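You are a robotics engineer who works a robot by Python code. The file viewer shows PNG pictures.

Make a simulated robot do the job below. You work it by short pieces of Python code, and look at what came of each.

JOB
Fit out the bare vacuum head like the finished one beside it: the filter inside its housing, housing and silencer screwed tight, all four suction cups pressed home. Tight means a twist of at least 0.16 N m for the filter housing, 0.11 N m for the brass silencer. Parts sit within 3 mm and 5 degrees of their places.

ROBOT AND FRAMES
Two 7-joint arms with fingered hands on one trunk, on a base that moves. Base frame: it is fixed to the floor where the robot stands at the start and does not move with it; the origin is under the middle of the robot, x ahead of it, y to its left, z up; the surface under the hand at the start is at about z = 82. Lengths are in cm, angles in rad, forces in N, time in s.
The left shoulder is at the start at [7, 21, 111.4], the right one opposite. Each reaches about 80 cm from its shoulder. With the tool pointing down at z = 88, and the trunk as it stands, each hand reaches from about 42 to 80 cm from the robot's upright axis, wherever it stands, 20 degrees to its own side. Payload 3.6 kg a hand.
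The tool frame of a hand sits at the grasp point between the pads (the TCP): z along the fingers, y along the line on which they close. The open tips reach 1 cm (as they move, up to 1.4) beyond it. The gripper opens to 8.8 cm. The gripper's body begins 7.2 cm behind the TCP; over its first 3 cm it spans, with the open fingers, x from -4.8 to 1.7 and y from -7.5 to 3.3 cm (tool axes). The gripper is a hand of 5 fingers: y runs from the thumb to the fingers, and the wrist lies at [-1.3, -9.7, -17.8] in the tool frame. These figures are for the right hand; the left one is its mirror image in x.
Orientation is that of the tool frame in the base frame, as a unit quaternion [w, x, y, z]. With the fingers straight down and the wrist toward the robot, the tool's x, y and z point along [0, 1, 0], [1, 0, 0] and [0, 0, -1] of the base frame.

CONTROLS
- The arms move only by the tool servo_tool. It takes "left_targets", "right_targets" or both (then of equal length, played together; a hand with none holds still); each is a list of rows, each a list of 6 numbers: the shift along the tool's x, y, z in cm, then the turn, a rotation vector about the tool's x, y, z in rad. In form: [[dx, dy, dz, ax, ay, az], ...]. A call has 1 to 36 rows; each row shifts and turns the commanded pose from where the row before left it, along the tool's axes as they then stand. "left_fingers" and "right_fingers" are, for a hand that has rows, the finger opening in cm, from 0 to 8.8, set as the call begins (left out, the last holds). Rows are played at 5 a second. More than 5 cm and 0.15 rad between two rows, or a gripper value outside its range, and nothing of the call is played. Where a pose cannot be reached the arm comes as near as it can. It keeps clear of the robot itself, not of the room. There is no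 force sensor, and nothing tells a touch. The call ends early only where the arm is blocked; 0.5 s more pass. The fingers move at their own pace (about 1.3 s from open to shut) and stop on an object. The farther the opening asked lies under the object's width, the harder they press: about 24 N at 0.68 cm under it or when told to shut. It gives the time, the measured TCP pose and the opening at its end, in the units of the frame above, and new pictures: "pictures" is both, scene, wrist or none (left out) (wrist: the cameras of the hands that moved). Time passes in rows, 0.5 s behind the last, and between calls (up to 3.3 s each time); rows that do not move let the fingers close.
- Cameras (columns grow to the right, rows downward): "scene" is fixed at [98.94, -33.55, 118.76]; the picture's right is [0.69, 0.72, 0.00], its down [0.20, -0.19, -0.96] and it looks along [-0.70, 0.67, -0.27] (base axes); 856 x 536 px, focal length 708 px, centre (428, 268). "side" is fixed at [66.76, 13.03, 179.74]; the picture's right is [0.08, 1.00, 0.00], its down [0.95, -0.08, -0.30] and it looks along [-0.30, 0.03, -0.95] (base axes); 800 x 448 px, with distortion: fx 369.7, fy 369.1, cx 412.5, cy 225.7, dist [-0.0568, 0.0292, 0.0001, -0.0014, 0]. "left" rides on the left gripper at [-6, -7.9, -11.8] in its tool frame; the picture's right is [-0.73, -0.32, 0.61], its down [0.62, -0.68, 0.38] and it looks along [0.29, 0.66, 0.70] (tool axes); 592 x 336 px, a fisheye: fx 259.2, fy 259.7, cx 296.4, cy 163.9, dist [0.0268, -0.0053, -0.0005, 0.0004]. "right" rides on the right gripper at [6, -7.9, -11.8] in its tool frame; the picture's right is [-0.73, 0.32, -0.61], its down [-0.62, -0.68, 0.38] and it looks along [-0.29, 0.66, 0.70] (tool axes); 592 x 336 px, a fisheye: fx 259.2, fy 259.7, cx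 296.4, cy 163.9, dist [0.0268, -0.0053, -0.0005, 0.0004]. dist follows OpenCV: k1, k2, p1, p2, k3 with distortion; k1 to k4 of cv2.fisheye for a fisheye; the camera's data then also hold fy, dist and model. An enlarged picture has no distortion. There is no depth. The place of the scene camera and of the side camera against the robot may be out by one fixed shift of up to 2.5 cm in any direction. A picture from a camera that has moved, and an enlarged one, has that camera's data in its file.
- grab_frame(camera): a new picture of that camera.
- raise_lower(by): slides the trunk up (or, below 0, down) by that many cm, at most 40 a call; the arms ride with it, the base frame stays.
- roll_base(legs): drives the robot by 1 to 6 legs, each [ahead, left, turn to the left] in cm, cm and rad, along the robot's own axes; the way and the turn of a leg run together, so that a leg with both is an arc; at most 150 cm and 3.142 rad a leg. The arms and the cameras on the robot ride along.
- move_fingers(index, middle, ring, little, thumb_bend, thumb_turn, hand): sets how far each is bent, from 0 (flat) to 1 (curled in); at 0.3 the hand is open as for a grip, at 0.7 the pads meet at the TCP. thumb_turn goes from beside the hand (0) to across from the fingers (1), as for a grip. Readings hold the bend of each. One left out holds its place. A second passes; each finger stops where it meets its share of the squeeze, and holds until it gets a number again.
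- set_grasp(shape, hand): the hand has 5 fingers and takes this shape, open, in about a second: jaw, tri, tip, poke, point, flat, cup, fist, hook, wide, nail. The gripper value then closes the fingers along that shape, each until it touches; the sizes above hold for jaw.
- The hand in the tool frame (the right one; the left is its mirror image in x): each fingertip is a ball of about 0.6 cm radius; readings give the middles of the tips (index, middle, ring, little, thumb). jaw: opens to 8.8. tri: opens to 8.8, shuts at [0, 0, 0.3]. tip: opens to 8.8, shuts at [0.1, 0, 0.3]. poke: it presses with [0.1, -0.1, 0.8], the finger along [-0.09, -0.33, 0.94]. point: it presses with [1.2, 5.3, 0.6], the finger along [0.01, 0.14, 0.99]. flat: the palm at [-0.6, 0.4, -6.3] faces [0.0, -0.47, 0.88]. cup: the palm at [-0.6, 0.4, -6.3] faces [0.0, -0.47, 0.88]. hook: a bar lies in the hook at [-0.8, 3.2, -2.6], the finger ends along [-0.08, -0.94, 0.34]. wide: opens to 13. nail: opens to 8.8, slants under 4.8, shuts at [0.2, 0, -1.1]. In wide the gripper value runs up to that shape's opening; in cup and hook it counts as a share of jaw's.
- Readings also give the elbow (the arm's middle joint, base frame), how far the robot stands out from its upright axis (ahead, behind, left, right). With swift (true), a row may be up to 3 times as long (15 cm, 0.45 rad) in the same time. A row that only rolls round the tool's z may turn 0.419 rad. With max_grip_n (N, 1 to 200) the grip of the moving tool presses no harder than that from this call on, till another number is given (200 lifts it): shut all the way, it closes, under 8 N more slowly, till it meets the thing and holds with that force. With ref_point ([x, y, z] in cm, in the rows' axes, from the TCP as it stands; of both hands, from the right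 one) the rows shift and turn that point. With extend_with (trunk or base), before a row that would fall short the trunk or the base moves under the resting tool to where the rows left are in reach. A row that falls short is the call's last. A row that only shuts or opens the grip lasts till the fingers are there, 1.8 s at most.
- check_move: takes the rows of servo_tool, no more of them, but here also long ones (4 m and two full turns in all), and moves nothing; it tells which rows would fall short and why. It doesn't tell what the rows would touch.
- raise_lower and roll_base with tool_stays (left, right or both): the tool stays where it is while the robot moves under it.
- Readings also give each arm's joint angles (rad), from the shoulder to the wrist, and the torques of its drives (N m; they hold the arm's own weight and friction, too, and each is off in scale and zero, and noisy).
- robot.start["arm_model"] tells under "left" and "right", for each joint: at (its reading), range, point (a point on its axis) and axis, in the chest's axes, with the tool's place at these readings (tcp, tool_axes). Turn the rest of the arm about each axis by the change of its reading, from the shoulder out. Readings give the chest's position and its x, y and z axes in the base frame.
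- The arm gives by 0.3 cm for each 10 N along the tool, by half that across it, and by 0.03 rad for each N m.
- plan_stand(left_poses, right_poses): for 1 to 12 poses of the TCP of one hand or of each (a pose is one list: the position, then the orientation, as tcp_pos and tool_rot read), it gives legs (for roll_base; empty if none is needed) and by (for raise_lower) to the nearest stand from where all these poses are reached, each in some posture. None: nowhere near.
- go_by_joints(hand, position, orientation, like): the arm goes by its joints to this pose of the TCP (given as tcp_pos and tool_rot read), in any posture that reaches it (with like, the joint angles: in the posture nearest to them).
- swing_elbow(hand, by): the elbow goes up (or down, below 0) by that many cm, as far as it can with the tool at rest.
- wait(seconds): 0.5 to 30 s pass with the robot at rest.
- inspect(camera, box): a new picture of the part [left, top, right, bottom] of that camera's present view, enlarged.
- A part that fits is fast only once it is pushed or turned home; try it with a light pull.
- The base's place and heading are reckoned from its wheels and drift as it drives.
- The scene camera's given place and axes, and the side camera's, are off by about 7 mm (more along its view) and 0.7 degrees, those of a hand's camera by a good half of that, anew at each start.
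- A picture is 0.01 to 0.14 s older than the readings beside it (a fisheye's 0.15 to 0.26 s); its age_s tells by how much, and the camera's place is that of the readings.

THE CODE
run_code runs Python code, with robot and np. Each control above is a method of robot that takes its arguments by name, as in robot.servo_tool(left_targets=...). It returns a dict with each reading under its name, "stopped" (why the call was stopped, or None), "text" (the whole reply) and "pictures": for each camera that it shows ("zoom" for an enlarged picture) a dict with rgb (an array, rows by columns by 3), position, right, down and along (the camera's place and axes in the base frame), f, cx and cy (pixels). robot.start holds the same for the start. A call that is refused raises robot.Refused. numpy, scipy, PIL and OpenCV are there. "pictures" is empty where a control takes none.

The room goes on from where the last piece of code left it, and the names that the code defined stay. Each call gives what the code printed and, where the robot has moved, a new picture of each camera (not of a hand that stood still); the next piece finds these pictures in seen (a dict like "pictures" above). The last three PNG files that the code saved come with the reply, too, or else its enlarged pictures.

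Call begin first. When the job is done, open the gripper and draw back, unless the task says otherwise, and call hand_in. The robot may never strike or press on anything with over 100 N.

Request:
begin()

```text
The code runs in /workdir/runs/start0.
time_s: 0.0
left_tcp_pos: [41.55, 38.82, 115.45]
left_tool_rot: [0.0, 0.707, 0.707, -0.001]
left_width: 8.76
left_shape: jaw
left_bend: [0.3, 0.3, 0.3, 0.3, 0.3, 0.97]
left_fingertips: [[-0.52, 4.88, 0.18], [0.94, 5.04, 0.35], [2.31, 5.08, 0.02], [3.57, 4.79, -1.51], [0.07, -5.1, 0.12]]
left_joint angles: [0.365, 1.988, 0.098, 1.965, 1.878, -1.239, 0.422]
left_joint torques: [4.5, 9.77, 5.55, -2.22, -0.15, 0.48, -0.02]
left_elbow: [5.01, 48.92, 124.13]
right_tcp_pos: [45.25, -4.08, 113.29]
right_tool_rot: [0.0, 0.707, 0.707, 0.0]
right_width: 8.76
right_shape: jaw
right_bend: [0.3, 0.3, 0.3, 0.3, 0.3, 0.97]
right_fingertips: [[0.45, 4.93, 0.24], [-0.96, 4.99, 0.32], [-2.33, 4.94, 0.03], [-3.58, 4.75, -1.56], [0.01, -5.02, 0.09]]
right_joint angles: [2.354, 0.513, -1.763, 1.97, 1.632, -1.41, 1.443]
right_joint torques: [12.76, -0.06, 6.25, -1.95, -0.58, 0.08, 0.08]
right_elbow: [27.31, -33.49, 131.29]
trunk travel left (down, up): [-65.0, 29.0]
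robot x, y, heading: [0.39, 0.04, 0.005]
stands out: [51.6, 26.7, 56.5, 39.8]
chest position: [0.2, 0.16, 111.45]
chest axes: [[1.0, 0.0, -0.0019], [0.0, 1.0, -0.0011], [0.0019, 0.0011, 1.0]]
at 0 s; pictures: scene, right, left, side
```

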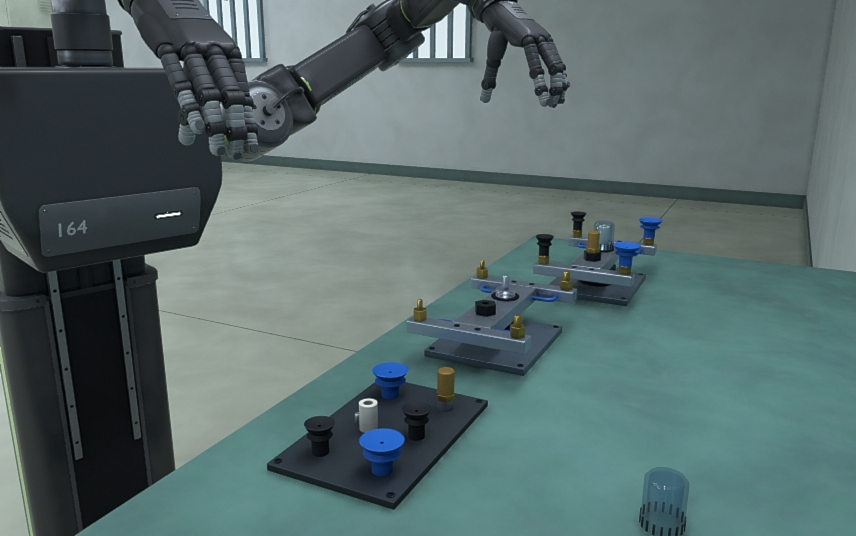

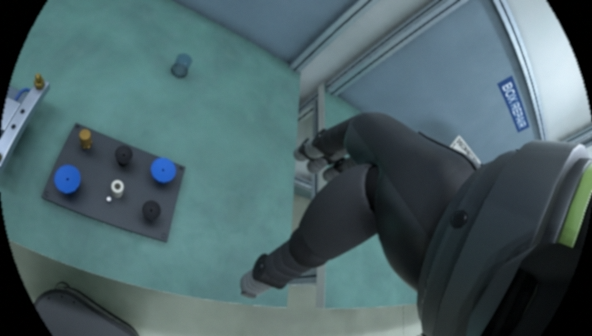

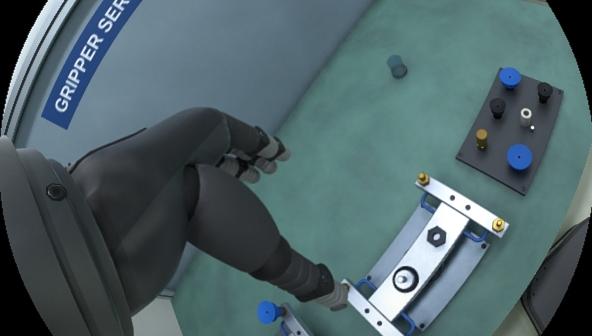

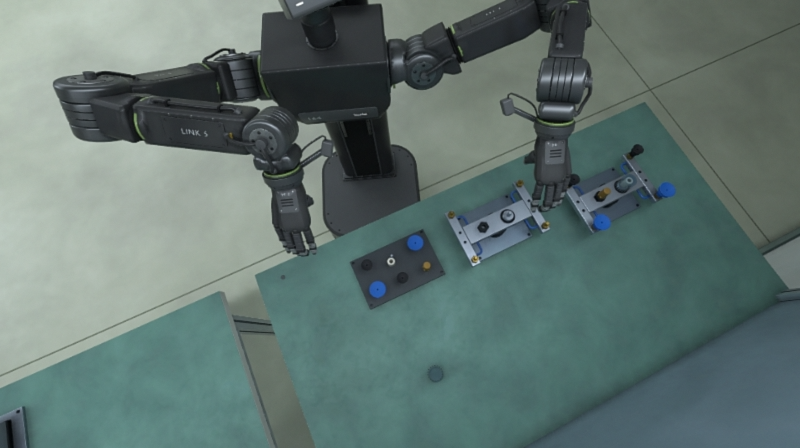

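```python
import numpy as np
from PIL import Image
print(robot.start.keys())
for k,v in robot.start['pictures'].items():
    print(k,{a:(b if a!='rgb' else b.shape) for a,b in v.items()})
print(robot.start['arm_model'])
r=robot.inspect(camera='scene',box=[520,195,680,315]); Image.fromarray(r['pictures']['zoom']['rgb']).save('a.png'); print(r['text'])
r=robot.inspect(camera='scene',box=[395,245,595,385]); Image.fromarray(r['pictures']['zoom']['rgb']).save('b.png')
r=robot.inspect(camera='scene',box=[260,350,500,515]); Image.fromarray(r['pictures']['zoom']['rgb']).save('c.png')
print({a:(b if a!='rgb' else b.shape) for a,b in r['pictures']['zoom'].items()})
```

```text
dict_keys(['stopped', 'text', 'time_s', 'left_tcp_pos', 'left_tool_rot', 'left_width', 'left_shape', 'left_bend', 'left_fingertips', 'left_joint angles', 'left_joint torques', 'left_elbow', 'right_tcp_pos', 'right_tool_rot', 'right_width', 'right_shape', 'right_bend', 'right_fingertips', 'right_joint angles', 'right_joint torques', 'right_elbow', 'trunk travel left (down, up)', 'robot x, y, heading', 'stands out', 'chest position', 'chest axes', 'pictures', 'arm_model'])
scene {'position': array([ 98.94, -33.55, 118.76]), 'right': array([0.6909, 0.723 , 0.    ]), 'down': array([ 0.1952, -0.1866, -0.9628]), 'along': array([-0.6961,  0.6652, -0.2701]), 'f': 708.4, 'cx': 428.0, 'cy': 268.0, 'age_s': 0.086, 'rgb': (536, 856, 3)}
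right {'position': array([ 37.23,   1.91, 125.2 ]), 'right': array([ 0.3212, -0.7275,  0.6064]), 'down': array([-0.6823, -0.6218, -0.3845]), 'along': array([ 0.6568, -0.2903, -0.696 ]), 'f': 259.2, 'cx': 296.4, 'cy': 163.9, 'fy': 259.7, 'dist': array([ 0.0268, -0.0053, -0.0005,  0.0004]), 'model': 'fisheye', 'age_s': 0.238, 'rgb': (336, 592, 3)}
left {'position': array([ 33.73,  32.99, 127.24]), 'right': array([-0.3229, -0.727 , -0.606 ]), 'down': array([-0.6824,  0.6225, -0.3831]), 'along': array([ 0.6558,  0.2899, -0.6972]), 'f': 259.2, 'cx': 296.4, 'cy': 163.9, 'fy': 259.7, 'dist': array([ 0.0268, -0.0053, -0.0005,  0.0004]), 'model': 'fisheye', 'age_s': 0.242, 'rgb': (336, 592, 3)}
side {'position': array([ 66.76,  13.03, 179.74]), 'right': array([0.0834, 0.9965, 0.    ]), 'down': array([ 0.9508, -0.0796, -0.2993]), 'along': array([-0.2983,  0.025 , -0.9541]), 'f': 369.7, 'cx': 412.5, 'cy': 225.7, 'fy': 369.1, 'dist': array([-0.0568,  0.0292,  0.0001, -0.0014,  0.    ]), 'model': 'radial', 'age_s': 0.085, 'rgb': (448, 800, 3)}
{'left': {'at': [0.36425, 1.98723, 0.09791, 1.96559, 1.87728, -1.23849, 0.42324], 'range': [[-1.15192, 2.96706], [-0.40143, 2.56563], [-2.56563, 2.56563], [0.03491, 2.51327], [-2.86234, 2.86234], [-1.41372, 1.41372], [-3.00197, 3.00197]], 'point': [[6.79, 14.11, 0.04], [6.79, 20.9, 0.05], [5.46, 29.32, 3.54], [4.96, 48.83, 12.95], [13.81, 47.62, 16.88], [31.32, 39.93, 22.04], [34.64, 39.93, 17.65]], 'axis': [[0.0, -1.0, -0.0011], [0.9337, -0.0004, 0.3579], [0.1448, -0.9141, -0.3788], [0.417, 0.4035, -0.8144], [-0.884, 0.3885, -0.2602], [-0.3273, -0.9115, -0.2489], [-0.6039, -0.0007, 0.797]], 'slides': [False, False, False, False, False, False, False], 'tcp': [41.05, 38.68, 4.28], 'tool_axes': [[0.0, 1.0, 0.0009], [1.0, 0.0, 0.0026], [0.0026, 0.0009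, -1.0]]}, 'right': {'at': [2.35393, 0.51313, -1.76278, 1.971, 1.63188, -1.41092, 1.44391], 'range': [[-1.15192, 2.96706], [-0.40143, 2.56563], [-2.56563, 2.56563], [0.03491, 2.51327], [-2.86234, 2.86234], [-1.41372, 1.41372], [-3.00197, 3.00197]], 'point': [[6.79, -14.36, 0.01], [6.79, -21.15, 0.0], [12.46, -25.68, 5.67], [27.08, -33.75, 19.48], [31.12, -24.97, 20.9], [35.04, -5.58, 19.92], [38.36, -5.58, 15.54]], 'axis': [[0.0, -1.0, -0.0011], [0.7068, 0.0008, -0.7074], [0.6163, -0.4916, 0.6152], [-0.6275, 0.1654, 0.7608], [0.198, 0.9789, -0.0495], [0.7899, -0.1295, 0.5994], [0.6044, 0.0, -0.7966]], 'slides': [False, False, False, False, False, False, False], 'tcp': [44.79, -4.32, 2.17], 'tool_axes': [[0.0023, 1.0, 0.0018], [1.0, -0.0023, 0.0033], [0.0033, 0.0018, -1.0]]}}
4.47 times; it has an f, cx and cy of its own
{'position': array([ 98.94, -33.55, 118.76]), 'right': array([0.6909, 0.723 , 0.    ]), 'down': array([ 0.1952, -0.1866, -0.9628]), 'along': array([-0.6961,  0.6652, -0.2701]), 'f': 2301.3, 'cx': 583.9, 'cy': -266.4, 'age_s': 0.086, 'rgb': (536, 856, 3)}
at 0 s; pictures: a.png, b.png, c.png
```

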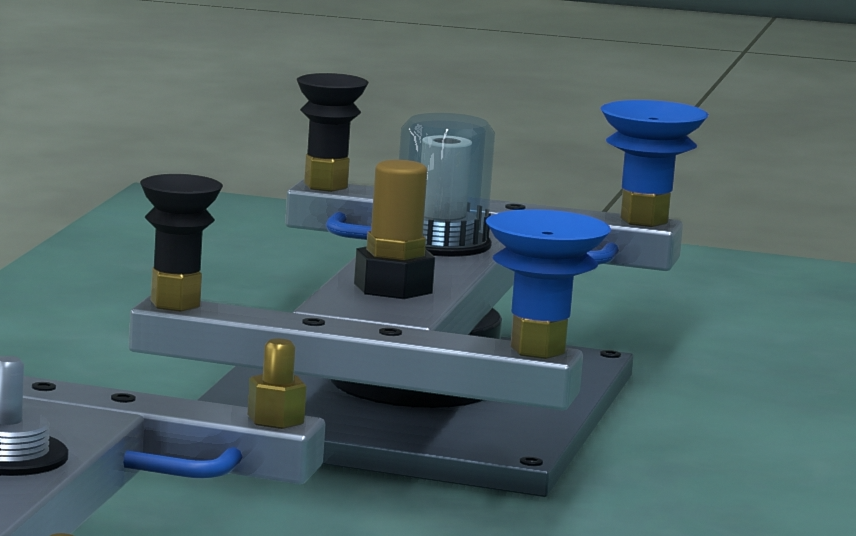

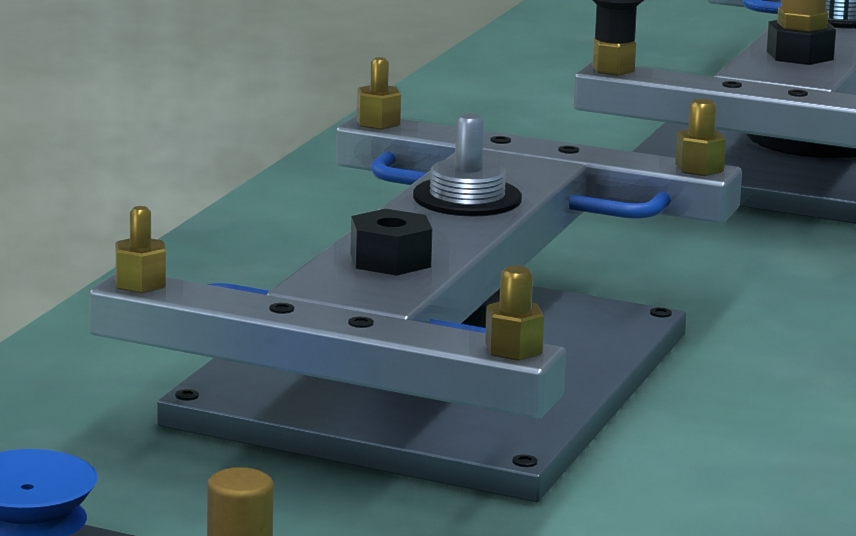

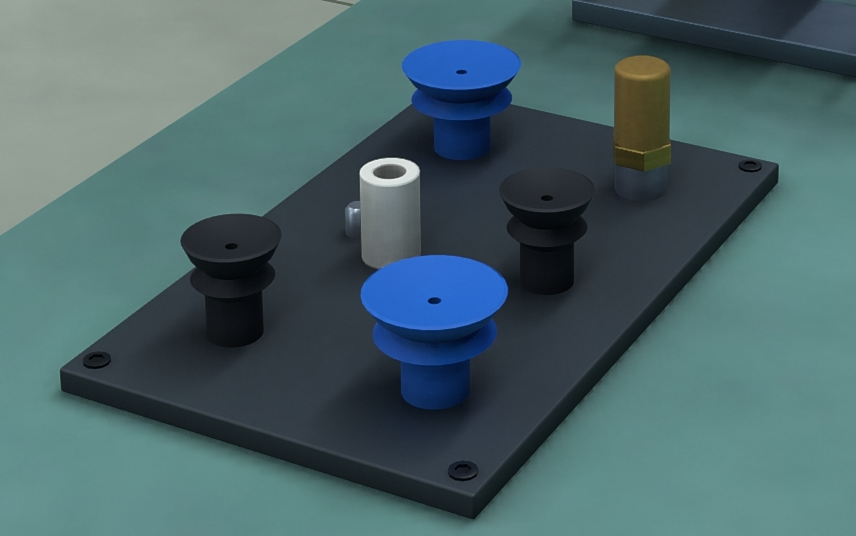

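```python
Z={}
def zoom(cam,box,name=None):
    r=robot.inspect(camera=cam,box=[int(b) for b in box]); p=r['pictures']['zoom']
    if name: Image.fromarray(p['rgb']).save(name+'.png'); Z[name]=p
    return p
zoom('side',[340,215,470,315],'side_tray')
zoom('side',[435,170,565,270],'side_bare')
zoom('scene',[620,455,720,536],'scene_hous')
for k in Z: print(k,{a:(b if a!='rgb' else b.shape) for a,b in Z[k].items()})
```

```text
side_tray {'position': array([ 66.76,  13.03, 179.74]), 'right': array([0.0834, 0.9965, 0.    ]), 'down': array([ 0.9508, -0.0796, -0.2993]), 'along': array([-0.2983,  0.025 , -0.9541]), 'f': 1645.6, 'cx': 433.1, 'cy': 47.9, 'age_s': 0.085, 'rgb': (448, 800, 3)}
side_bare {'position': array([ 66.76,  13.03, 179.74]), 'right': array([0.0834, 0.9965, 0.    ]), 'down': array([ 0.9508, -0.0796, -0.2993]), 'along': array([-0.2983,  0.025 , -0.9541]), 'f': 1634.7, 'cx': 8.9, 'cy': 249.4, 'age_s': 0.085, 'rgb': (448, 800, 3)}
scene_hous {'position': array([ 98.94, -33.55, 118.76]), 'right': array([0.6909, 0.723 , 0.    ]), 'down': array([ 0.1952, -0.1866, -0.9628]), 'along': array([-0.6961,  0.6652, -0.2701]), 'f': 4687.8, 'cx': -1173.4, 'cy': -1237.4, 'age_s': 0.086, 'rgb': (536, 856, 3)}
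at 0 s; pictures: side_tray.png, side_bare.png, scene_hous.png
```

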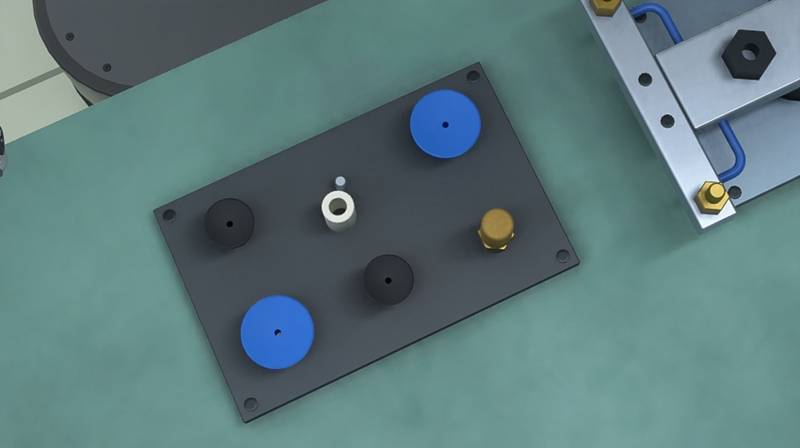

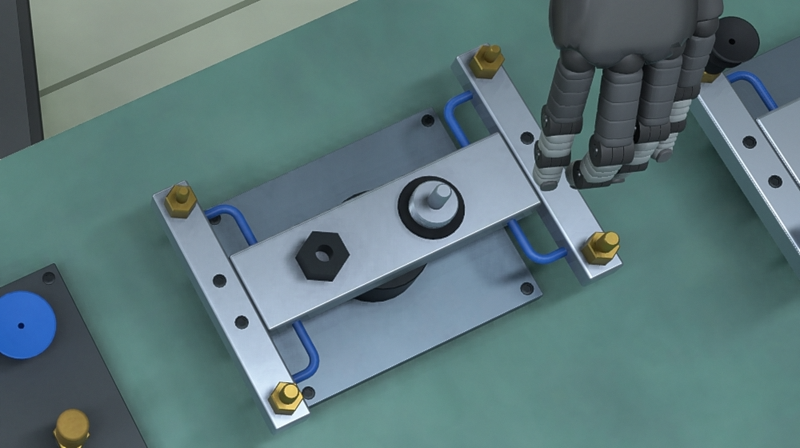

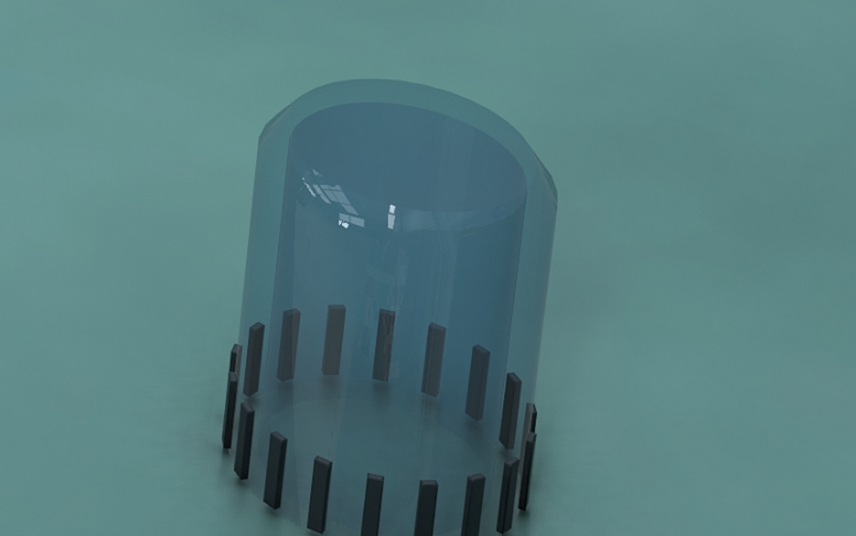

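```python
import cv2, time
from scipy.spatial.transform import Rotation as Rot
np.set_printoptions(precision=2,suppress=True,linewidth=150)
def camR(p):
    R=np.array([p['right'],p['down'],p['along']],float).T
    U,_,Vt=np.linalg.svd(R); return U@Vt
def Kof(p): return np.array([[p['f'],0,p['cx']],[0,p.get('fy',p['f']),p['cy']],[0,0,1.]])
def rayc(p,u,v):
    pt=np.array([[[u,v]]],float)
    m=p.get('model')
    if m=='fisheye': x=cv2.fisheye.undistortPoints(pt,Kof(p),np.array(p['dist'],float))[0,0]
    elif m=='radial': x=cv2.undistortPoints(pt,Kof(p),np.array(p['dist'],float))[0,0]
    else: x=np.array([(u-p['cx'])/p['f'],(v-p['cy'])/p.get('fy',p['f'])])
    d=np.array([x[0],x[1],1.]); return d/np.linalg.norm(d)
def ray(p,u,v): return np.array(p['position'],float), camR(p)@rayc(p,u,v)
def projc(p,c):
    m=p.get('model'); c=np.asarray(c,float).reshape(-1,3)
    if m=='fisheye':
        r=np.hypot(c[:,0],c[:,1])+1e-12; th=np.arctan2(r,c[:,2]); k=p['dist']
        td=th*(1+k[0]*th**2+k[1]*th**4+k[2]*th**6+k[3]*th**8)
        o=np.c_[p['f']*td*c[:,0]/r+p['cx'],p['fy']*td*c[:,1]/r+p['cy']]
    elif m=='radial':
        o=cv2.projectPoints(c,np.zeros(3),np.zeros(3),Kof(p),np.array(p['dist'],float))[0].reshape(-1,2)
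    else: o=np.c_[p['f']*c[:,0]/c[:,2]+p['cx'],p.get('fy',p['f'])*c[:,1]/c[:,2]+p['cy']]
    return o
def proj(p,P):
    P=np.asarray(P,float); o=projc(p,(P.reshape(-1,3)-p['position'])@camR(p))
    return o[0] if P.ndim==1 else o
def tri(rays):
    A=np.zeros((3,3));b=np.zeros(3)
    for o,d in rays:
        M=np.eye(3)-np.outer(d,d);A+=M;b+=M@o
    P=np.linalg.solve(A,b)
    return P,[float(np.linalg.norm(np.cross(P-o,d)).round(2)) for o,d in rays]
def onz(p,u,v,z):
    o,d=ray(p,u,v); return o+d*(z-o[2])/d[2]
zoom('scene',[520,195,680,315],'sc_fin');zoom('scene',[395,245,595,385],'sc_bare');zoom('scene',[260,350,500,515],'sc_tray')
obs={'blueA':(('sc_tray',461,65),('side_tray',445.5,123.5)),
'blueB':(('sc_tray',434,292),('side_tray',277,332)),
'blackA':(('sc_tray',231,238),('side_tray',229.5,223)),
'blackB':(('sc_tray',547,190),('side_tray',388.5,279.5)),
'filter':(('sc_tray',390,171),('side_tray',338,207)),
'sil':(('sc_tray',642,66),('side_tray',497,223)),
'peg':(('sc_tray',355,205),('side_tray',340,181)),
't1':(('sc_tray',96,359),('side_tray',169,215)),
't2':(('sc_tray',463,469),('side_tray',251,404)),
't3':(('sc_tray',750,164),('side_tray',563,256)),
'nNR':(('sc_bare',140,208),('side_bare',181,193)),
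'nFR':(('sc_bare',516,269),('side_bare',290,393)),
'nNL':(('sc_bare',380,59),('side_bare',492,52)),
'nFL':(('sc_bare',703,102),('side_bare',611,240)),
'post':(('sc_bare',470,118),('side_bare',443,190)),
'port':(('sc_bare',391,222),('side_bare',324,254)),
'b1':(('sc_bare',282,308),('side_bare',220,281)),
'b2':(('sc_bare',361,322),('side_bare',241,322)),
'p1':(('sc_bare',525,460),('side_bare',308,393)),
'p2':(('sc_bare',660,312),('side_bare',527,289)),
}
for k,o in obs.items(): print(k,*tri([ray(Z[n],u,v) for n,u,v in o]))
S0=robot.start['pictures']
print(tri([ray(S0['scene'],665,478),ray(S0['side'],435,374)]))
```

```text
blueA [41.74 15.59 85.39] [0.36, 0.36]
blueB [53.09  4.88 85.17] [0.45, 0.45]
blackA [46.56  2.43 85.27] [0.48, 0.48]
blackB [50.65 11.51 85.22] [0.39, 0.39]
filter [46.14  8.85 85.15] [0.42, 0.42]
sil [48.24 18.04 86.7 ] [0.3, 0.3]
peg [44.12  8.97 83.15] [0.44, 0.44]
t1 [45.11 -1.54 82.18] [0.5, 0.5]
t2 [56.66  2.86 81.95] [0.46, 0.46]
t3 [49.67 22.04 82.19] [0.3, 0.3]
nNR [36.06 25.42 90.38] [0.25, 0.25]
nFR [48.27 30.19 90.2 ] [0.23, 0.23]
nNL [28.97 44.96 90.56] [0.07, 0.07]
nFL [41.08 49.85 90.31] [0.05, 0.05]
post [37.39 40.57 90.76] [0.09, 0.09]
port [40.04 33.51 88.99] [0.21, 0.21]
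b1 [40.72 27.48 87.55] [0.25, 0.25]
b2 [43.32 28.43 87.53] [0.21, 0.21]
p1 [46.81 32.79 82.46] [0.19, 0.19]
p2 [41.54 47.22 82.59] [0.1, 0.1]
(array([74.67, 17.68, 85.43]), [0.2, 0.2])
at 0 s; pictures: sc_fin.png, sc_bare.png, sc_tray.png
```

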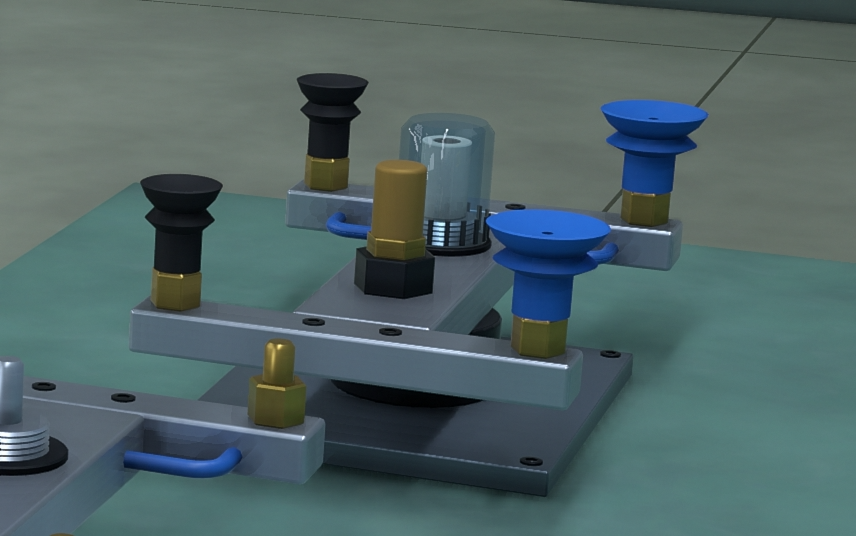

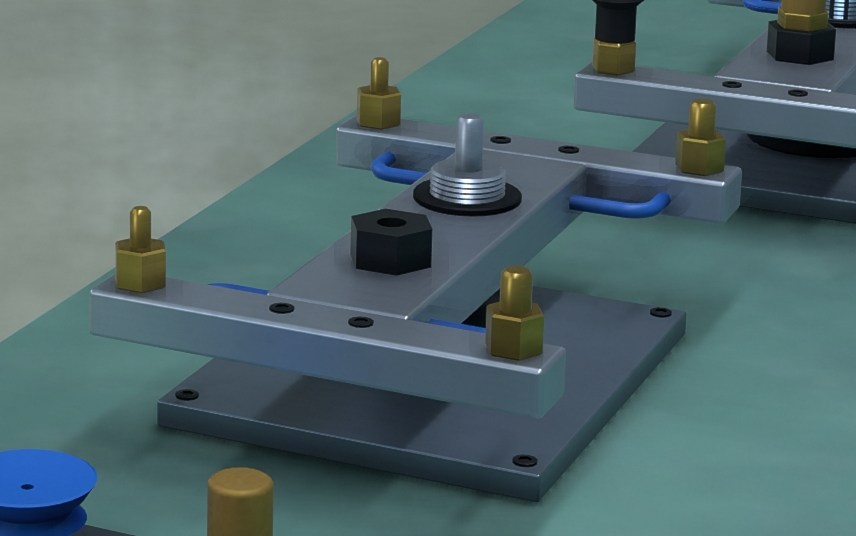

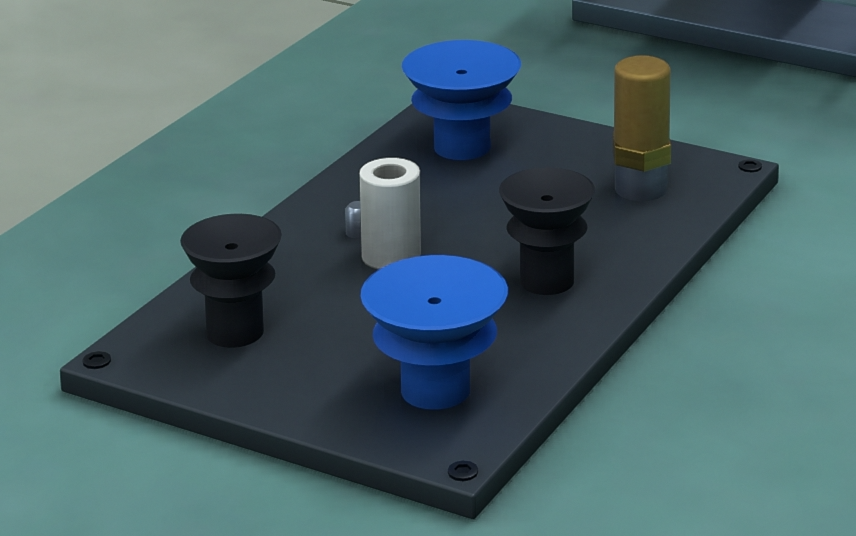

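```python
t=time.time()
zoom('left',[330,165,520,335],'l1'); zoom('left',[450,55,580,200],'l2'); zoom('side',[555,135,685,240],'side_fin')
print(time.time()-t)
for k in ['l1','l2']: print(k,{a:(b if a!='rgb' else b.shape) for a,b in Z[k].items()})
r=robot.wait(seconds=0.5); print(r['text'])
r=robot.wait(seconds=0.5); print(r['text'])
```

```text
6.413009166717529
l1 {'position': array([ 33.73,  32.99, 127.24]), 'right': array([-0.32, -0.73, -0.61]), 'down': array([-0.68,  0.62, -0.38]), 'along': array([ 0.66,  0.29, -0.7 ]), 'f': 458.7, 'cx': -59.8, 'cy': 46.0, 'age_s': 0.242, 'rgb': (592, 592, 3)}
l2 {'position': array([ 33.73,  32.99, 127.24]), 'right': array([-0.32, -0.73, -0.61]), 'down': array([-0.68,  0.62, -0.38]), 'along': array([ 0.66,  0.29, -0.7 ]), 'f': 248.8, 'cx': 58.2, 'cy': 533.5, 'age_s': 0.242, 'rgb': (592, 592, 3)}
time_s: 0.5
left_tcp_pos: [41.54, 38.79, 115.47]
left_tool_rot: [0.0, 0.707, 0.707, -0.001]
left_width: 8.76
left_shape: jaw
left_bend: [0.3, 0.3, 0.3, 0.3, 0.3, 0.97]
left_fingertips: [[-0.52, 4.88, 0.18], [0.94, 5.04, 0.35], [2.31, 5.08, 0.02], [3.57, 4.79, -1.51], [0.07, -5.1, 0.12]]
left_joint angles: [0.363, 1.988, 0.099, 1.965, 1.88, -1.239, 0.424]
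left_joint torques: [4.29, 9.87, 5.41, -2.23, -0.15, 0.46, -0.05]
left_elbow: [5.01, 48.92, 124.13]
right_tcp_pos: [45.22, -4.11, 113.34]
right_tool_rot: [0.0, 0.707, 0.707, -0.002]
right_width: 8.76
right_shape: jaw
right_bend: [0.3, 0.3, 0.3, 0.3, 0.3, 0.97]
right_fingertips: [[0.45, 4.93, 0.24], [-0.96, 4.99, 0.32], [-2.33, 4.94, 0.03], [-3.58, 4.75, -1.56], [0.01, -5.02, 0.09]]
right_joint angles: [2.354, 0.513, -1.763, 1.97, 1.634, -1.412, 1.442]
right_joint torques: [12.81, 0.5, 6.34, -1.9, -0.57, 0.08, 0.06]
right_elbow: [27.31, -33.49, 131.29]
trunk travel left (down, up): [-65.0, 29.0]
robot x, y, heading: [0.39, 0.04, 0.005]
stands out: [51.6, 26.7, 56.5, 39.8]
chest position: [0.2, 0.16, 111.45]
chest axes: [[1.0, 0.0, -0.0019], [0.0, 1.0, -0.0011], [0.0019, 0.0011, 1.0]]
time_s: 1.0
left_tcp_pos: [41.54, 38.79, 115.46]
left_tool_rot: [0.0, 0.707, 0.707, -0.001]
left_width: 8.76
left_shape: jaw
left_bend: [0.3, 0.3, 0.3, 0.3, 0.3, 0.97]
left_fingertips: [[-0.52, 4.88, 0.18], [0.94, 5.04, 0.35], [2.31, 5.08, 0.02], [3.57, 4.79, -1.51], [0.07, -5.1, 0.12]]
left_joint angles: [0.363, 1.988, 0.099, 1.965, 1.88, -1.239, 0.424]
left_joint torques: [4.65, 9.61, 5.59, -2.21, -0.14, 0.47, 0.01]
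left_elbow: [5.01, 48.92, 124.13]
right_tcp_pos: [45.28, -4.06, 113.28]
right_tool_rot: [0.0, 0.707, 0.707, -0.002]
right_width: 8.76
right_shape: jaw
right_bend: [0.3, 0.3, 0.3, 0.3, 0.3, 0.97]
right_fingertips: [[0.45, 4.93, 0.24], [-0.96, 4.99, 0.32], [-2.33, 4.94, 0.03], [-3.58, 4.75, -1.56], [0.01, -5.02, 0.09]]
right_joint angles: [2.353, 0.511, -1.763, 1.969, 1.632, -1.412, 1.443]
right_joint torques: [12.44, -0.1, 6.27, -1.82, -0.58, 0.09, 0.07]
right_elbow: [27.18, -33.55, 130.98]
trunk travel left (down, up): [-65.0, 29.0]
robot x, y, heading: [0.39, 0.04, 0.005]
stands out: [51.6, 26.7, 56.5, 39.7]
chest position: [0.2, 0.16, 111.45]
chest axes: [[1.0, 0.0, -0.0019], [0.0, 1.0, -0.0011], [0.0019, 0.0011, 1.0]]
at 1 s; pictures: scene, side, l1.png, l2.png, side_fin.png
```

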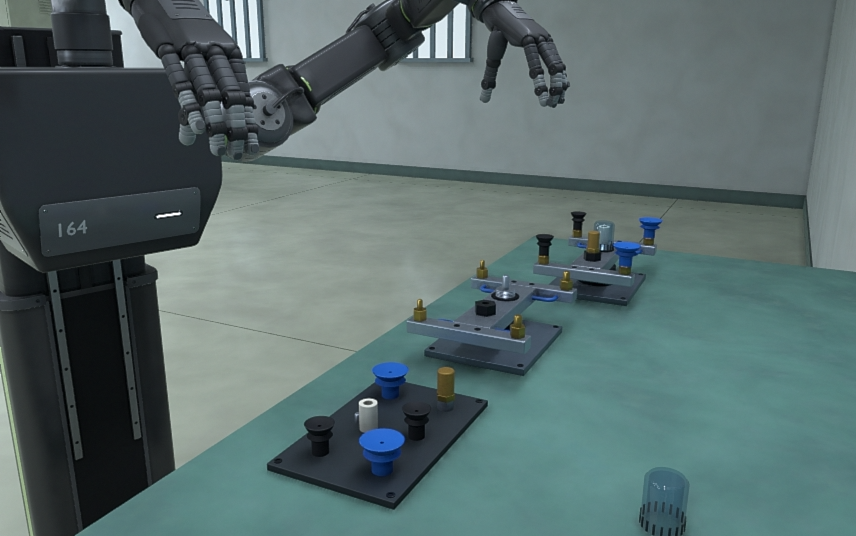

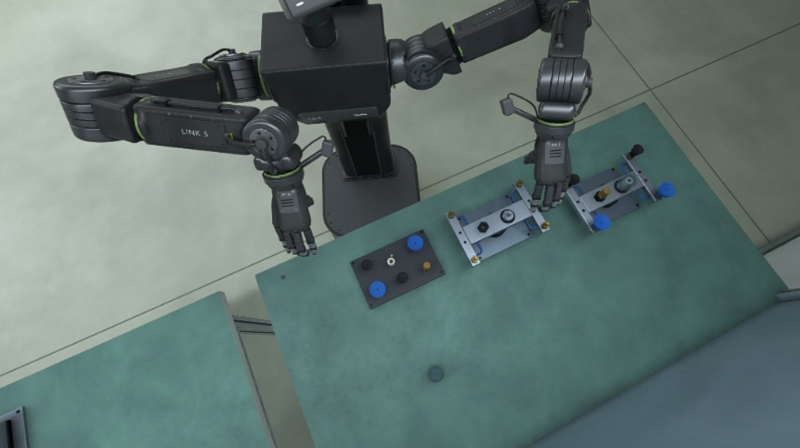

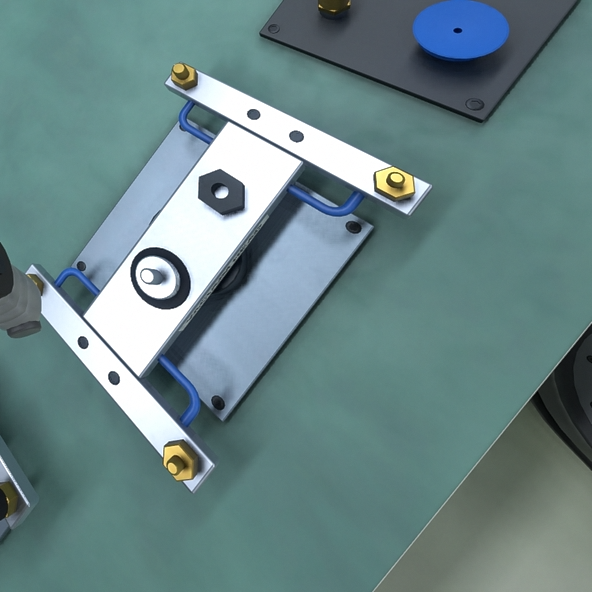

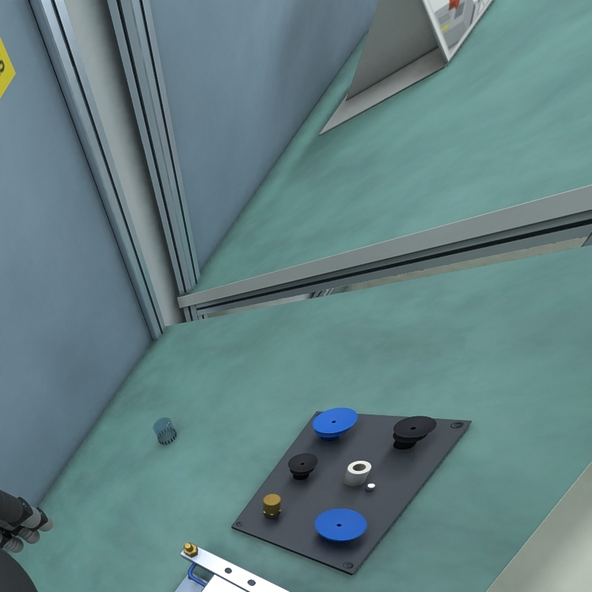

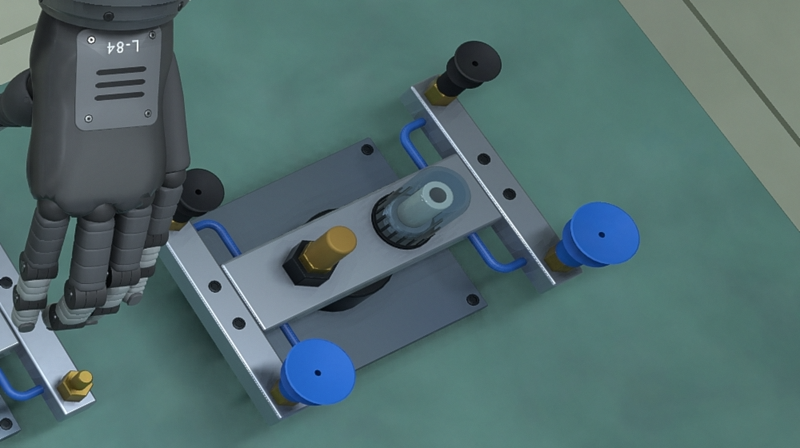

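```python
R0=Rot.from_matrix(np.array([[0,1,0],[1,0,0],[0,0,-1.]]).T)
def RY(deg): return Rot.from_euler('z',deg,degrees=True)*R0
def q2R(q): return Rot.from_quat([q[1],q[2],q[3],q[0]])
def R2q(R): q=R.as_quat(); return [float(q[3]),float(q[0]),float(q[1]),float(q[2])]
last=r
def meas(h,r=None):
    r=r or last; return np.array(r[h+'_tcp_pos'],float), q2R(r[h+'_tool_rot'])
cmd={h:meas(h) for h in ['left','right']}
def rows_between(p0,Ra,p1,Rb,step=2.,rstep=0.1,n=None):
    dv=(Ra.inv()*Rb).as_rotvec()
    if n is None: n=max(1,int(np.ceil(max(np.linalg.norm(p1-p0)/step,np.linalg.norm(dv)/rstep)-1e-9)))
    rows=[];Rc=Ra
    for i in range(n):
        rows.append([float(x) for x in np.r_[Rc.inv().apply((p1-p0)/n),dv/n]]); Rc=Rc*Rot.from_rotvec(dv/n)
    return rows
def yawof(R):
    y=R.apply([0,1,0]); return np.degrees(np.arctan2(y[1],y[0]))
def rep(h):
    p,R=meas(h); e=(R*cmd[h][1].inv()).as_rotvec()
    print(h,'t',last['time_s'],'pos',p,'err',p-cmd[h][0],'yaw %.1f'%yawof(R),'rerr(deg)',np.degrees(e),'w',last[h+'_width'],'stop',last['stopped'])
def play(h,rows,fingers=None,grip=None):
    global last
    for i in range(0,len(rows),36):
        kw={h+'_targets':rows[i:i+36]}
        if fingers is not None and i==0: kw[h+'_fingers']=float(fingers)
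        if grip is not None and i==0: kw['max_grip_n']=float(grip)
        last=robot.servo_tool(**kw)
        p,R=cmd[h]
        for row in rows[i:i+36]:
            p=p+R.apply(row[:3]); R=R*Rot.from_rotvec(row[3:])
        cmd[h]=(p,R)
        if last['stopped']:
            print('STOPPED',last['stopped']); cmd[h]=meas(h); return False
    return True
def goto(h,p=None,R=None,step=2.,rstep=0.1,fingers=None,grip=None,n=None,quiet=False,hold=0):
    p0,Ra=cmd[h]; p=p0 if p is None else np.array(p,float); R=Ra if R is None else R
    ok=play(h,rows_between(p0,Ra,p,R,step,rstep,n)+[[0.]*6]*hold,fingers,grip)
    if not quiet: rep(h)
    return ok
def chk(h,wps):
    p0,Ra=cmd[h]; rows=[]
    for p,R in wps:
        p=np.array(p,float); rows+=rows_between(p0,Ra,p,R,n=1); p0,Ra=p,R
    return robot.check_move(**{h+'_targets':rows})
P=[37.4,40.6,93]
print(chk('left',[(P,RY(0))]+[(P,RY(a)) for a in range(15,181,15)])['text'])
print(chk('left',[(P,RY(0))]+[(P,RY(-a)) for a in range(15,181,15)])['text'])
```

```text
left hand would fall short: row 12, 13 (row 12: joint 2, 6, 7 at its end (1 is at the shoulder); short by 0.2 cm and 0.07 rad; another posture of the arm reaches the last pose; with extend_with the robot looks for a place from which the rows are in reach)
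left fingertips at the last pose, as now bent (base frame): [[32.3, 41.2, 92.9], [32.2, 39.8, 92.8], [32.2, 38.4, 93.1], [32.4, 37.1, 94.7], [42.2, 40.7, 93.0]]
every row is in reach
left fingertips at the last pose, as now bent (base frame): [[32.3, 41.2, 92.9], [32.2, 39.8, 92.8], [32.2, 38.4, 93.1], [32.4, 37.1, 94.7], [42.2, 40.7, 93.0]]
at 1 s; pictures: scene, side
```

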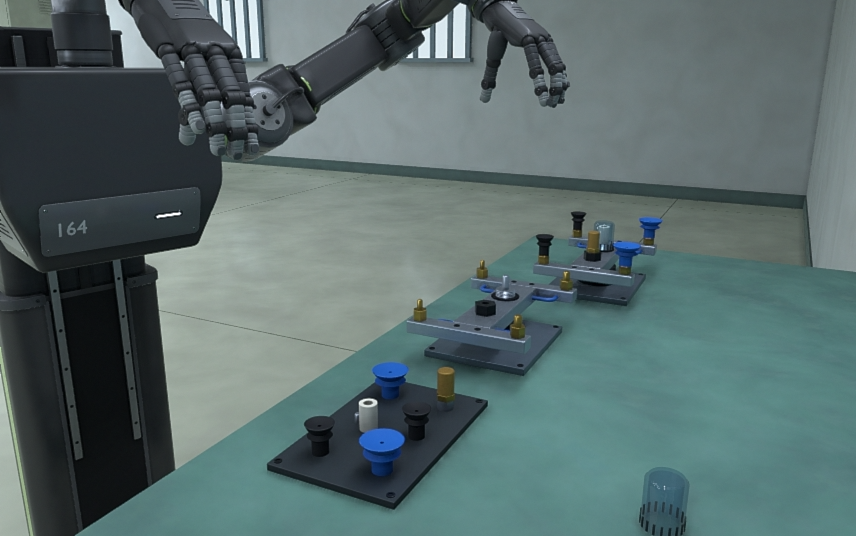

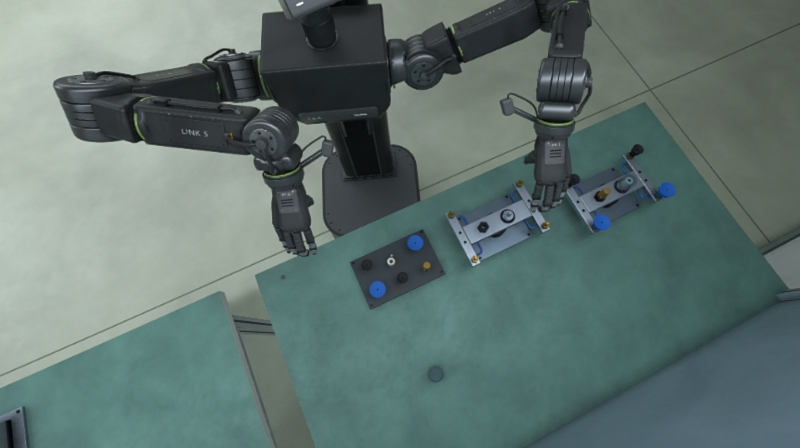

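```python
for n,(u,v),z in [('b1',(296.5,136.5),87.55),('b2',(254,114.5),87.55),('b3',(113.5,378),87.6),('b4',(83,342.5),87.6),('blueA',(457.5,31),84.8),('t4',(475,104),82.2),('t3',(274,29),82.2)]:
    print(n,onz(Z['l1'],u,v,z))
goto('left',[45,36,103],RY(0))
print(last['text'])
```

```text
b1 [42.36 28.14 87.55]
b2 [45.03 29.1  87.55]
b3 [35.04 48.33 87.6 ]
b4 [37.72 49.28 87.6 ]
blueA [43.47 15.92 84.8 ]
t4 [39.72 18.13 82.2 ]
t3 [51.61 22.48 82.2 ]
left t 3.6 pos [ 45.1   36.   103.11] err [0.1  0.   0.11] yaw -0.0 rerr(deg) [-0.08  0.08  0.  ] w 8.76 stop None
time_s: 3.6
left_tcp_pos: [45.1, 36.0, 103.11]
left_tool_rot: [0.0, 0.707, 0.707, -0.001]
left_width: 8.76
left_shape: jaw
left_bend: [0.3, 0.3, 0.3, 0.3, 0.3, 0.97]
left_fingertips: [[-0.52, 4.88, 0.18], [0.94, 5.04, 0.35], [2.31, 5.08, 0.02], [3.57, 4.79, -1.51], [0.07, -5.1, 0.12]]
left_joint angles: [0.112, 1.943, 0.0, 2.142, 1.557, -0.93, 0.679]
left_joint torques: [6.43, 9.78, 5.63, -1.64, -0.15, 0.33, -0.05]
left_elbow: [8.54, 49.37, 122.85]
right_tcp_pos: [45.27, -4.06, 113.28]
right_tool_rot: [0.0, 0.707, 0.707, -0.002]
right_width: 8.76
right_shape: jaw
right_bend: [0.3, 0.3, 0.3, 0.3, 0.3, 0.97]
right_fingertips: [[0.45, 4.93, 0.24], [-0.96, 4.99, 0.32], [-2.33, 4.94, 0.03], [-3.58, 4.75, -1.56], [0.01, -5.02, 0.09]]
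right_joint angles: [2.353, 0.511, -1.763, 1.97, 1.632, -1.412, 1.443]
right_joint torques: [12.7, 0.07, 6.29, -1.83, -0.54, 0.08, 0.08]
right_elbow: [27.18, -33.55, 130.98]
left joints allow a turn about the tool's z of: [1.745, -1.571]
trunk travel left (down, up): [-65.0, 29.0]
robot x, y, heading: [0.39, 0.04, 0.005]
stands out: [51.6, 26.7, 57.3, 39.8]
chest position: [0.22, 0.16, 111.5]
chest axes: [[1.0, 0.0, -0.002], [0.0, 1.0, -0.0011], [0.002, 0.0011, 1.0]]
at 4 s; pictures: scene, left, side
```

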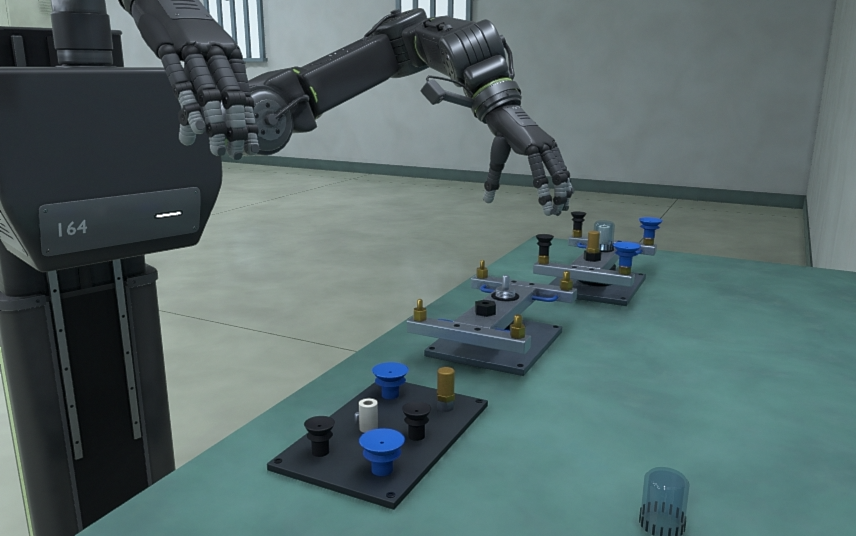

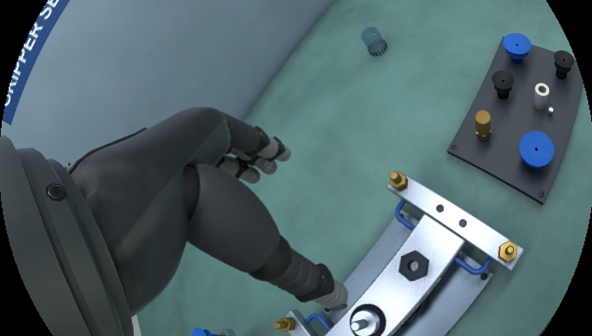

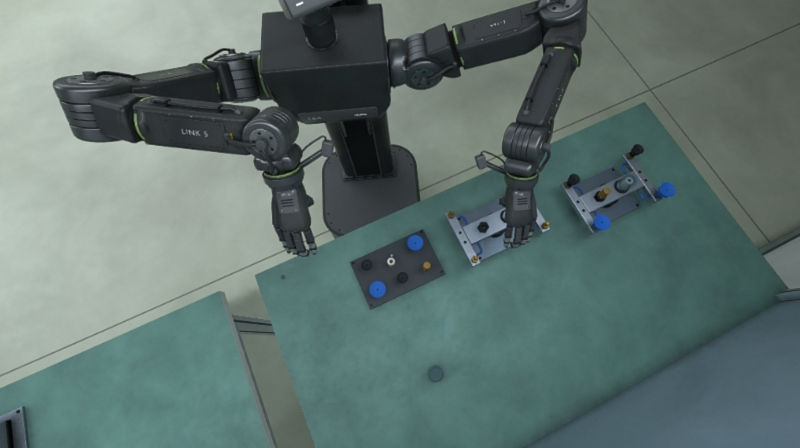

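```python
import scipy.ndimage as ndi
from scipy.optimize import least_squares
from PIL import ImageDraw
full={k:{a:b for a,b in v.items() if a!='rgb'} for k,v in robot.start['pictures'].items()}
size={'scene':(856,536),'side':(800,448),'left':(592,336),'right':(592,336)}
mount={}
for h in ['left','right']:
    p,R=meas(h,robot.start); mount[h]=(R.inv().apply(full[h]['position']-p), R.inv().as_matrix()@camR(full[h]))
    print(h,mount[h])
mount['left']=(np.array([-6,-7.9,-11.8]),mount['left'][1]); mount['right']=(np.array([6,-7.9,-11.8]),mount['right'][1])
FIXOFF={'scene':np.array([1.7,0.6,0]),'side':np.array([1.7,0.6,0])}
def curcam(cam):
    c=dict(full[cam])
    if cam in mount:
        p,R=meas(cam); c['position']=p+R.apply(mount[cam][0]); M=R.as_matrix()@mount[cam][1]
        c['right'],c['down'],c['along']=M.T
    else: c['position']=c['position']+FIXOFF[cam]
    return c
def corr(pic,cam):
    q=dict(pic)
    if cam in FIXOFF: q['position']=pic['position']+FIXOFF[cam]
    return q
def zoomat(cam,P,rad,name=None,maxang=60):
    c=curcam(cam); P=np.array(P,float); d=(P-c['position'])@camR(c)
    if np.degrees(np.arccos(d[2]/np.linalg.norm(d)))>maxang: return None
    u,v=proj(c,P); s=max(8,rad/np.linalg.norm(d)*c['f']); W,H=size[cam]
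    if not(3<u<W-3 and 3<v<H-3): return None
    box=[max(0,u-s),max(0,v-s),min(W,u+s+1),min(H,v+s+1)]
    raw=zoom(cam,box,name); q=corr(raw,cam); q['raw']={a:b for a,b in raw.items() if a!='rgb'}; q['cam']=cam
    if name: Z[name]=q
    return q
def ortho(p,C,half,res=0.02):
    n=int(2*half/res); a=(np.arange(n)+.5)*res-half
    # rows: +x downward ; cols: +y rightward
    X,Y=np.meshgrid(C[0]+a,C[1]+a,indexing='ij'); uv=proj(p,np.c_[X.ravel(),Y.ravel(),np.full(X.size,C[2])])-.5
    return cv2.remap(p['rgb'],uv[:,0].reshape(n,n).astype('f'),uv[:,1].reshape(n,n).astype('f'),cv2.INTER_LINEAR)
def findcirc(p,C,r,search=0.8,res=0.02):
    half=search+r*1.5; o=ortho(p,C,half,res); g=cv2.GaussianBlur(np.log(o.astype('f')+15),(0,0),1.2)
    gx=cv2.Sobel(g,cv2.CV_32F,1,0)/8; gy=cv2.Sobel(g,cv2.CV_32F,0,1)/8
    m=np.sqrt((gx**2+gy**2).sum(2,keepdims=True))+0.01; gx=(gx/m).sum(2); gy=(gy/m).sum(2)
    best=None
    for rr in r*np.array([.92,.96,1,1.04,1.08]):
        k=int(rr/res+4); yy,xx=np.mgrid[-k:k+1,-k:k+1]; d=np.hypot(xx,yy)+1e-9; w=np.exp(-(d-rr/res)**2/2/1.0**2); w/=w.sum()
        s=cv2.filter2D(gx,-1,w*xx/d)+cv2.filter2D(gy,-1,w*yy/d)
        b=int(r*1.5/res); s[:b]=0;s[-b:]=0;s[:,:b]=0;s[:,-b:]=0
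        i,j=np.unravel_index(s.argmax(),s.shape)
        if best is None or s[i,j]>best[0]:
            di=(s[i-1,j]-s[i+1,j])/(2*(s[i-1,j]-2*s[i,j]+s[i+1,j])); dj=(s[i,j-1]-s[i,j+1])/(2*(s[i,j-1]-2*s[i,j]+s[i,j+1]))
            best=(s[i,j],i+di,j+dj,rr)
    sc,i,j,rr=best; P=np.array([C[0]+(i+.5)*res-half,C[1]+(j+.5)*res-half,C[2]])
    o=o.copy(); cv2.circle(o,(int(round(j)),int(round(i))),int(rr/res),(255,0,0),1)
    return P,sc,rr,o
def sheet(ims,name,cols=6,cell=150,labels=None):
    rows=(len(ims)+cols-1)//cols; S=np.zeros((rows*cell,cols*cell,3),np.uint8)
    for i,m in enumerate(ims):
        t=cv2.resize(m,(cell,cell),interpolation=cv2.INTER_AREA)
        if labels: cv2.putText(t,labels[i],(2,12),0,0.4,(255,255,0),1)
        S[i//cols*cell:(i//cols+1)*cell,i%cols*cell:(i%cols+1)*cell]=t
    Image.fromarray(S).save(name+'.png')
F={'b1':[42.4,28.1,87.55],'b2':[45.0,29.1,87.55],'b3':[35.0,48.3,87.6],'b4':[37.7,49.3,87.6],
't1':[46.8,-1.0,82.15],'t2':[58.4,3.4,82.15],'t3':[51.5,22.5,82.15],'t4':[39.8,18.1,82.15],
'p1':[48.5,33.4,82.5],'p2':[43.2,47.8,82.5],'p3':[38.3,29.6,82.5],'p4':[33.0,44.0,82.5],
'hA':[43.45,16.1,84.9],'hB':[54.8,5.4,84.9]}
F={k:np.array(v) for k,v in F.items()}
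FR={k:(0.17 if k[0]=='h' else 0.38) for k in F}
OBS=[]
def observe(cam,tag,keys=None,search=0.8):
    ims=[];lab=[]
    for k in (keys or F):
        q=zoomat(cam,F[k],search+0.9)
        if q is None: continue
        P,sc,rr,o=findcirc(q,F[k],FR[k],search); uv=proj(q,P)
        OBS.append(dict(cam=cam,tag=tag,k=k,raw=q['raw'],uv=uv,sc=sc,rr=rr,ja=last.get(cam+'_joint angles'),pose=meas(cam) if cam in mount else None,im=o,P=P))
        ims.append(o);lab.append('%d %s %.2f %.2f'%(len(OBS)-1,k,sc,rr))
    return ims,lab
ims,lab=observe('left','L0'); sheet(ims,'a',labels=lab)
for o in OBS: print(o['k'],o['P'],o['sc'],o['rr'])
```

```text
left (array([ -5.85,  -7.84, -11.77]), array([[-0.73,  0.62,  0.29],
       [-0.32, -0.68,  0.66],
       [ 0.61,  0.38,  0.7 ]]))
right (array([  5.99,  -8.02, -11.91]), array([[-0.73, -0.62, -0.29],
       [ 0.32, -0.68,  0.66],
       [-0.61,  0.38,  0.7 ]]))
b1 [42.27 28.05 87.55] 1.5531197 0.41040000000000004
b2 [45.01 29.04 87.55] 1.5107416 0.41040000000000004
t2 [59.18  3.27 82.15] 0.54376715 0.38
t3 [51.84 22.26 82.15] 1.0782692 0.3496
t4 [39.42 17.88 82.15] 0.9936576 0.3648
p1 [48.7  33.33 82.5 ] 1.1202527 0.3648
p2 [43.02 47.82 82.5 ] 0.81389445 0.3496
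p3 [38.85 28.92 82.5 ] 0.6966135 0.3496
hA [43.36 15.62 84.9 ] 1.6239738 0.1836
hB [54.28  6.12 84.9 ] 0.9586574 0.1836
at 4 s; pictures: a.png
```

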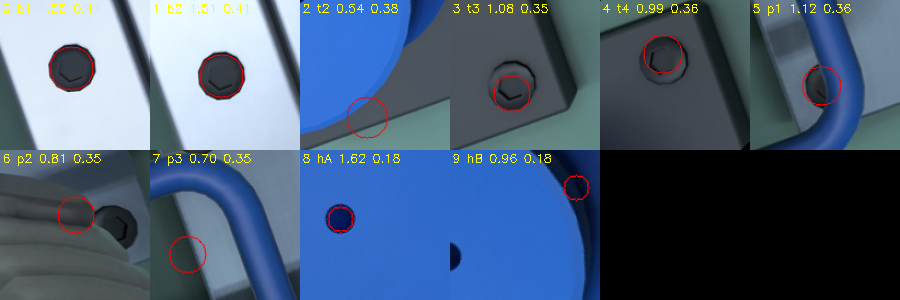

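```python
for k,(u,v) in zip(['f1','f2','f3','f4'],[(214.5,286.5),(238.5,323),(484,159),(509.5,194)]):
    F[k]=onz(corr(Z['side_fin'],'side'),u,v,87.6); print(k,F[k])
for k in ['p1','p2','p3','p4']: F.pop(k)
F['hA']=np.array([43.45,15.9,84.6]);F['hB']=np.array([54.8,5.1,84.6])
F['t3']=np.array([51.6,22.3,82.15]);F['t4']=np.array([39.65,17.95,82.15]);F['t2']=np.array([58.5,3.1,82.15]);F['t1']=np.array([46.6,-1.2,82.15])
FR={k:(0.18 if k[0]=='h' else 0.44) for k in F}
OBS=[]
ims=[];lab=[]
def add(cam,tag,**kw):
    a,b=observe(cam,tag,**kw); ims.extend(a);lab.extend(b)
t=time.time()
add('left','L0')
goto('left',[46,42,104],RY(45)); add('left','L1')
goto('left',[42,34,103],RY(-45)); add('left','L2')
sheet(ims,'a',cols=8,cell=120,labels=lab); print(time.time()-t)
```

```text
f1 [36.63 61.11 87.6 ]
f2 [39.21 62.09 87.6 ]
f3 [29.23 80.81 87.6 ]
f4 [31.85 81.79 87.6 ]
left t 5.7 pos [ 45.97  42.03 104.03] err [-0.03  0.03  0.03] yaw 45.0 rerr(deg) [ 0.21 -0.09 -0.03] w 8.76 stop None
left t 9.5 pos [ 42.04  34.07 103.16] err [0.04 0.07 0.16] yaw -45.0 rerr(deg) [-0.02 -0.26  0.03] w 8.76 stop None
56.89145112037659
at 10 s; pictures: scene, left, side, a.png
```

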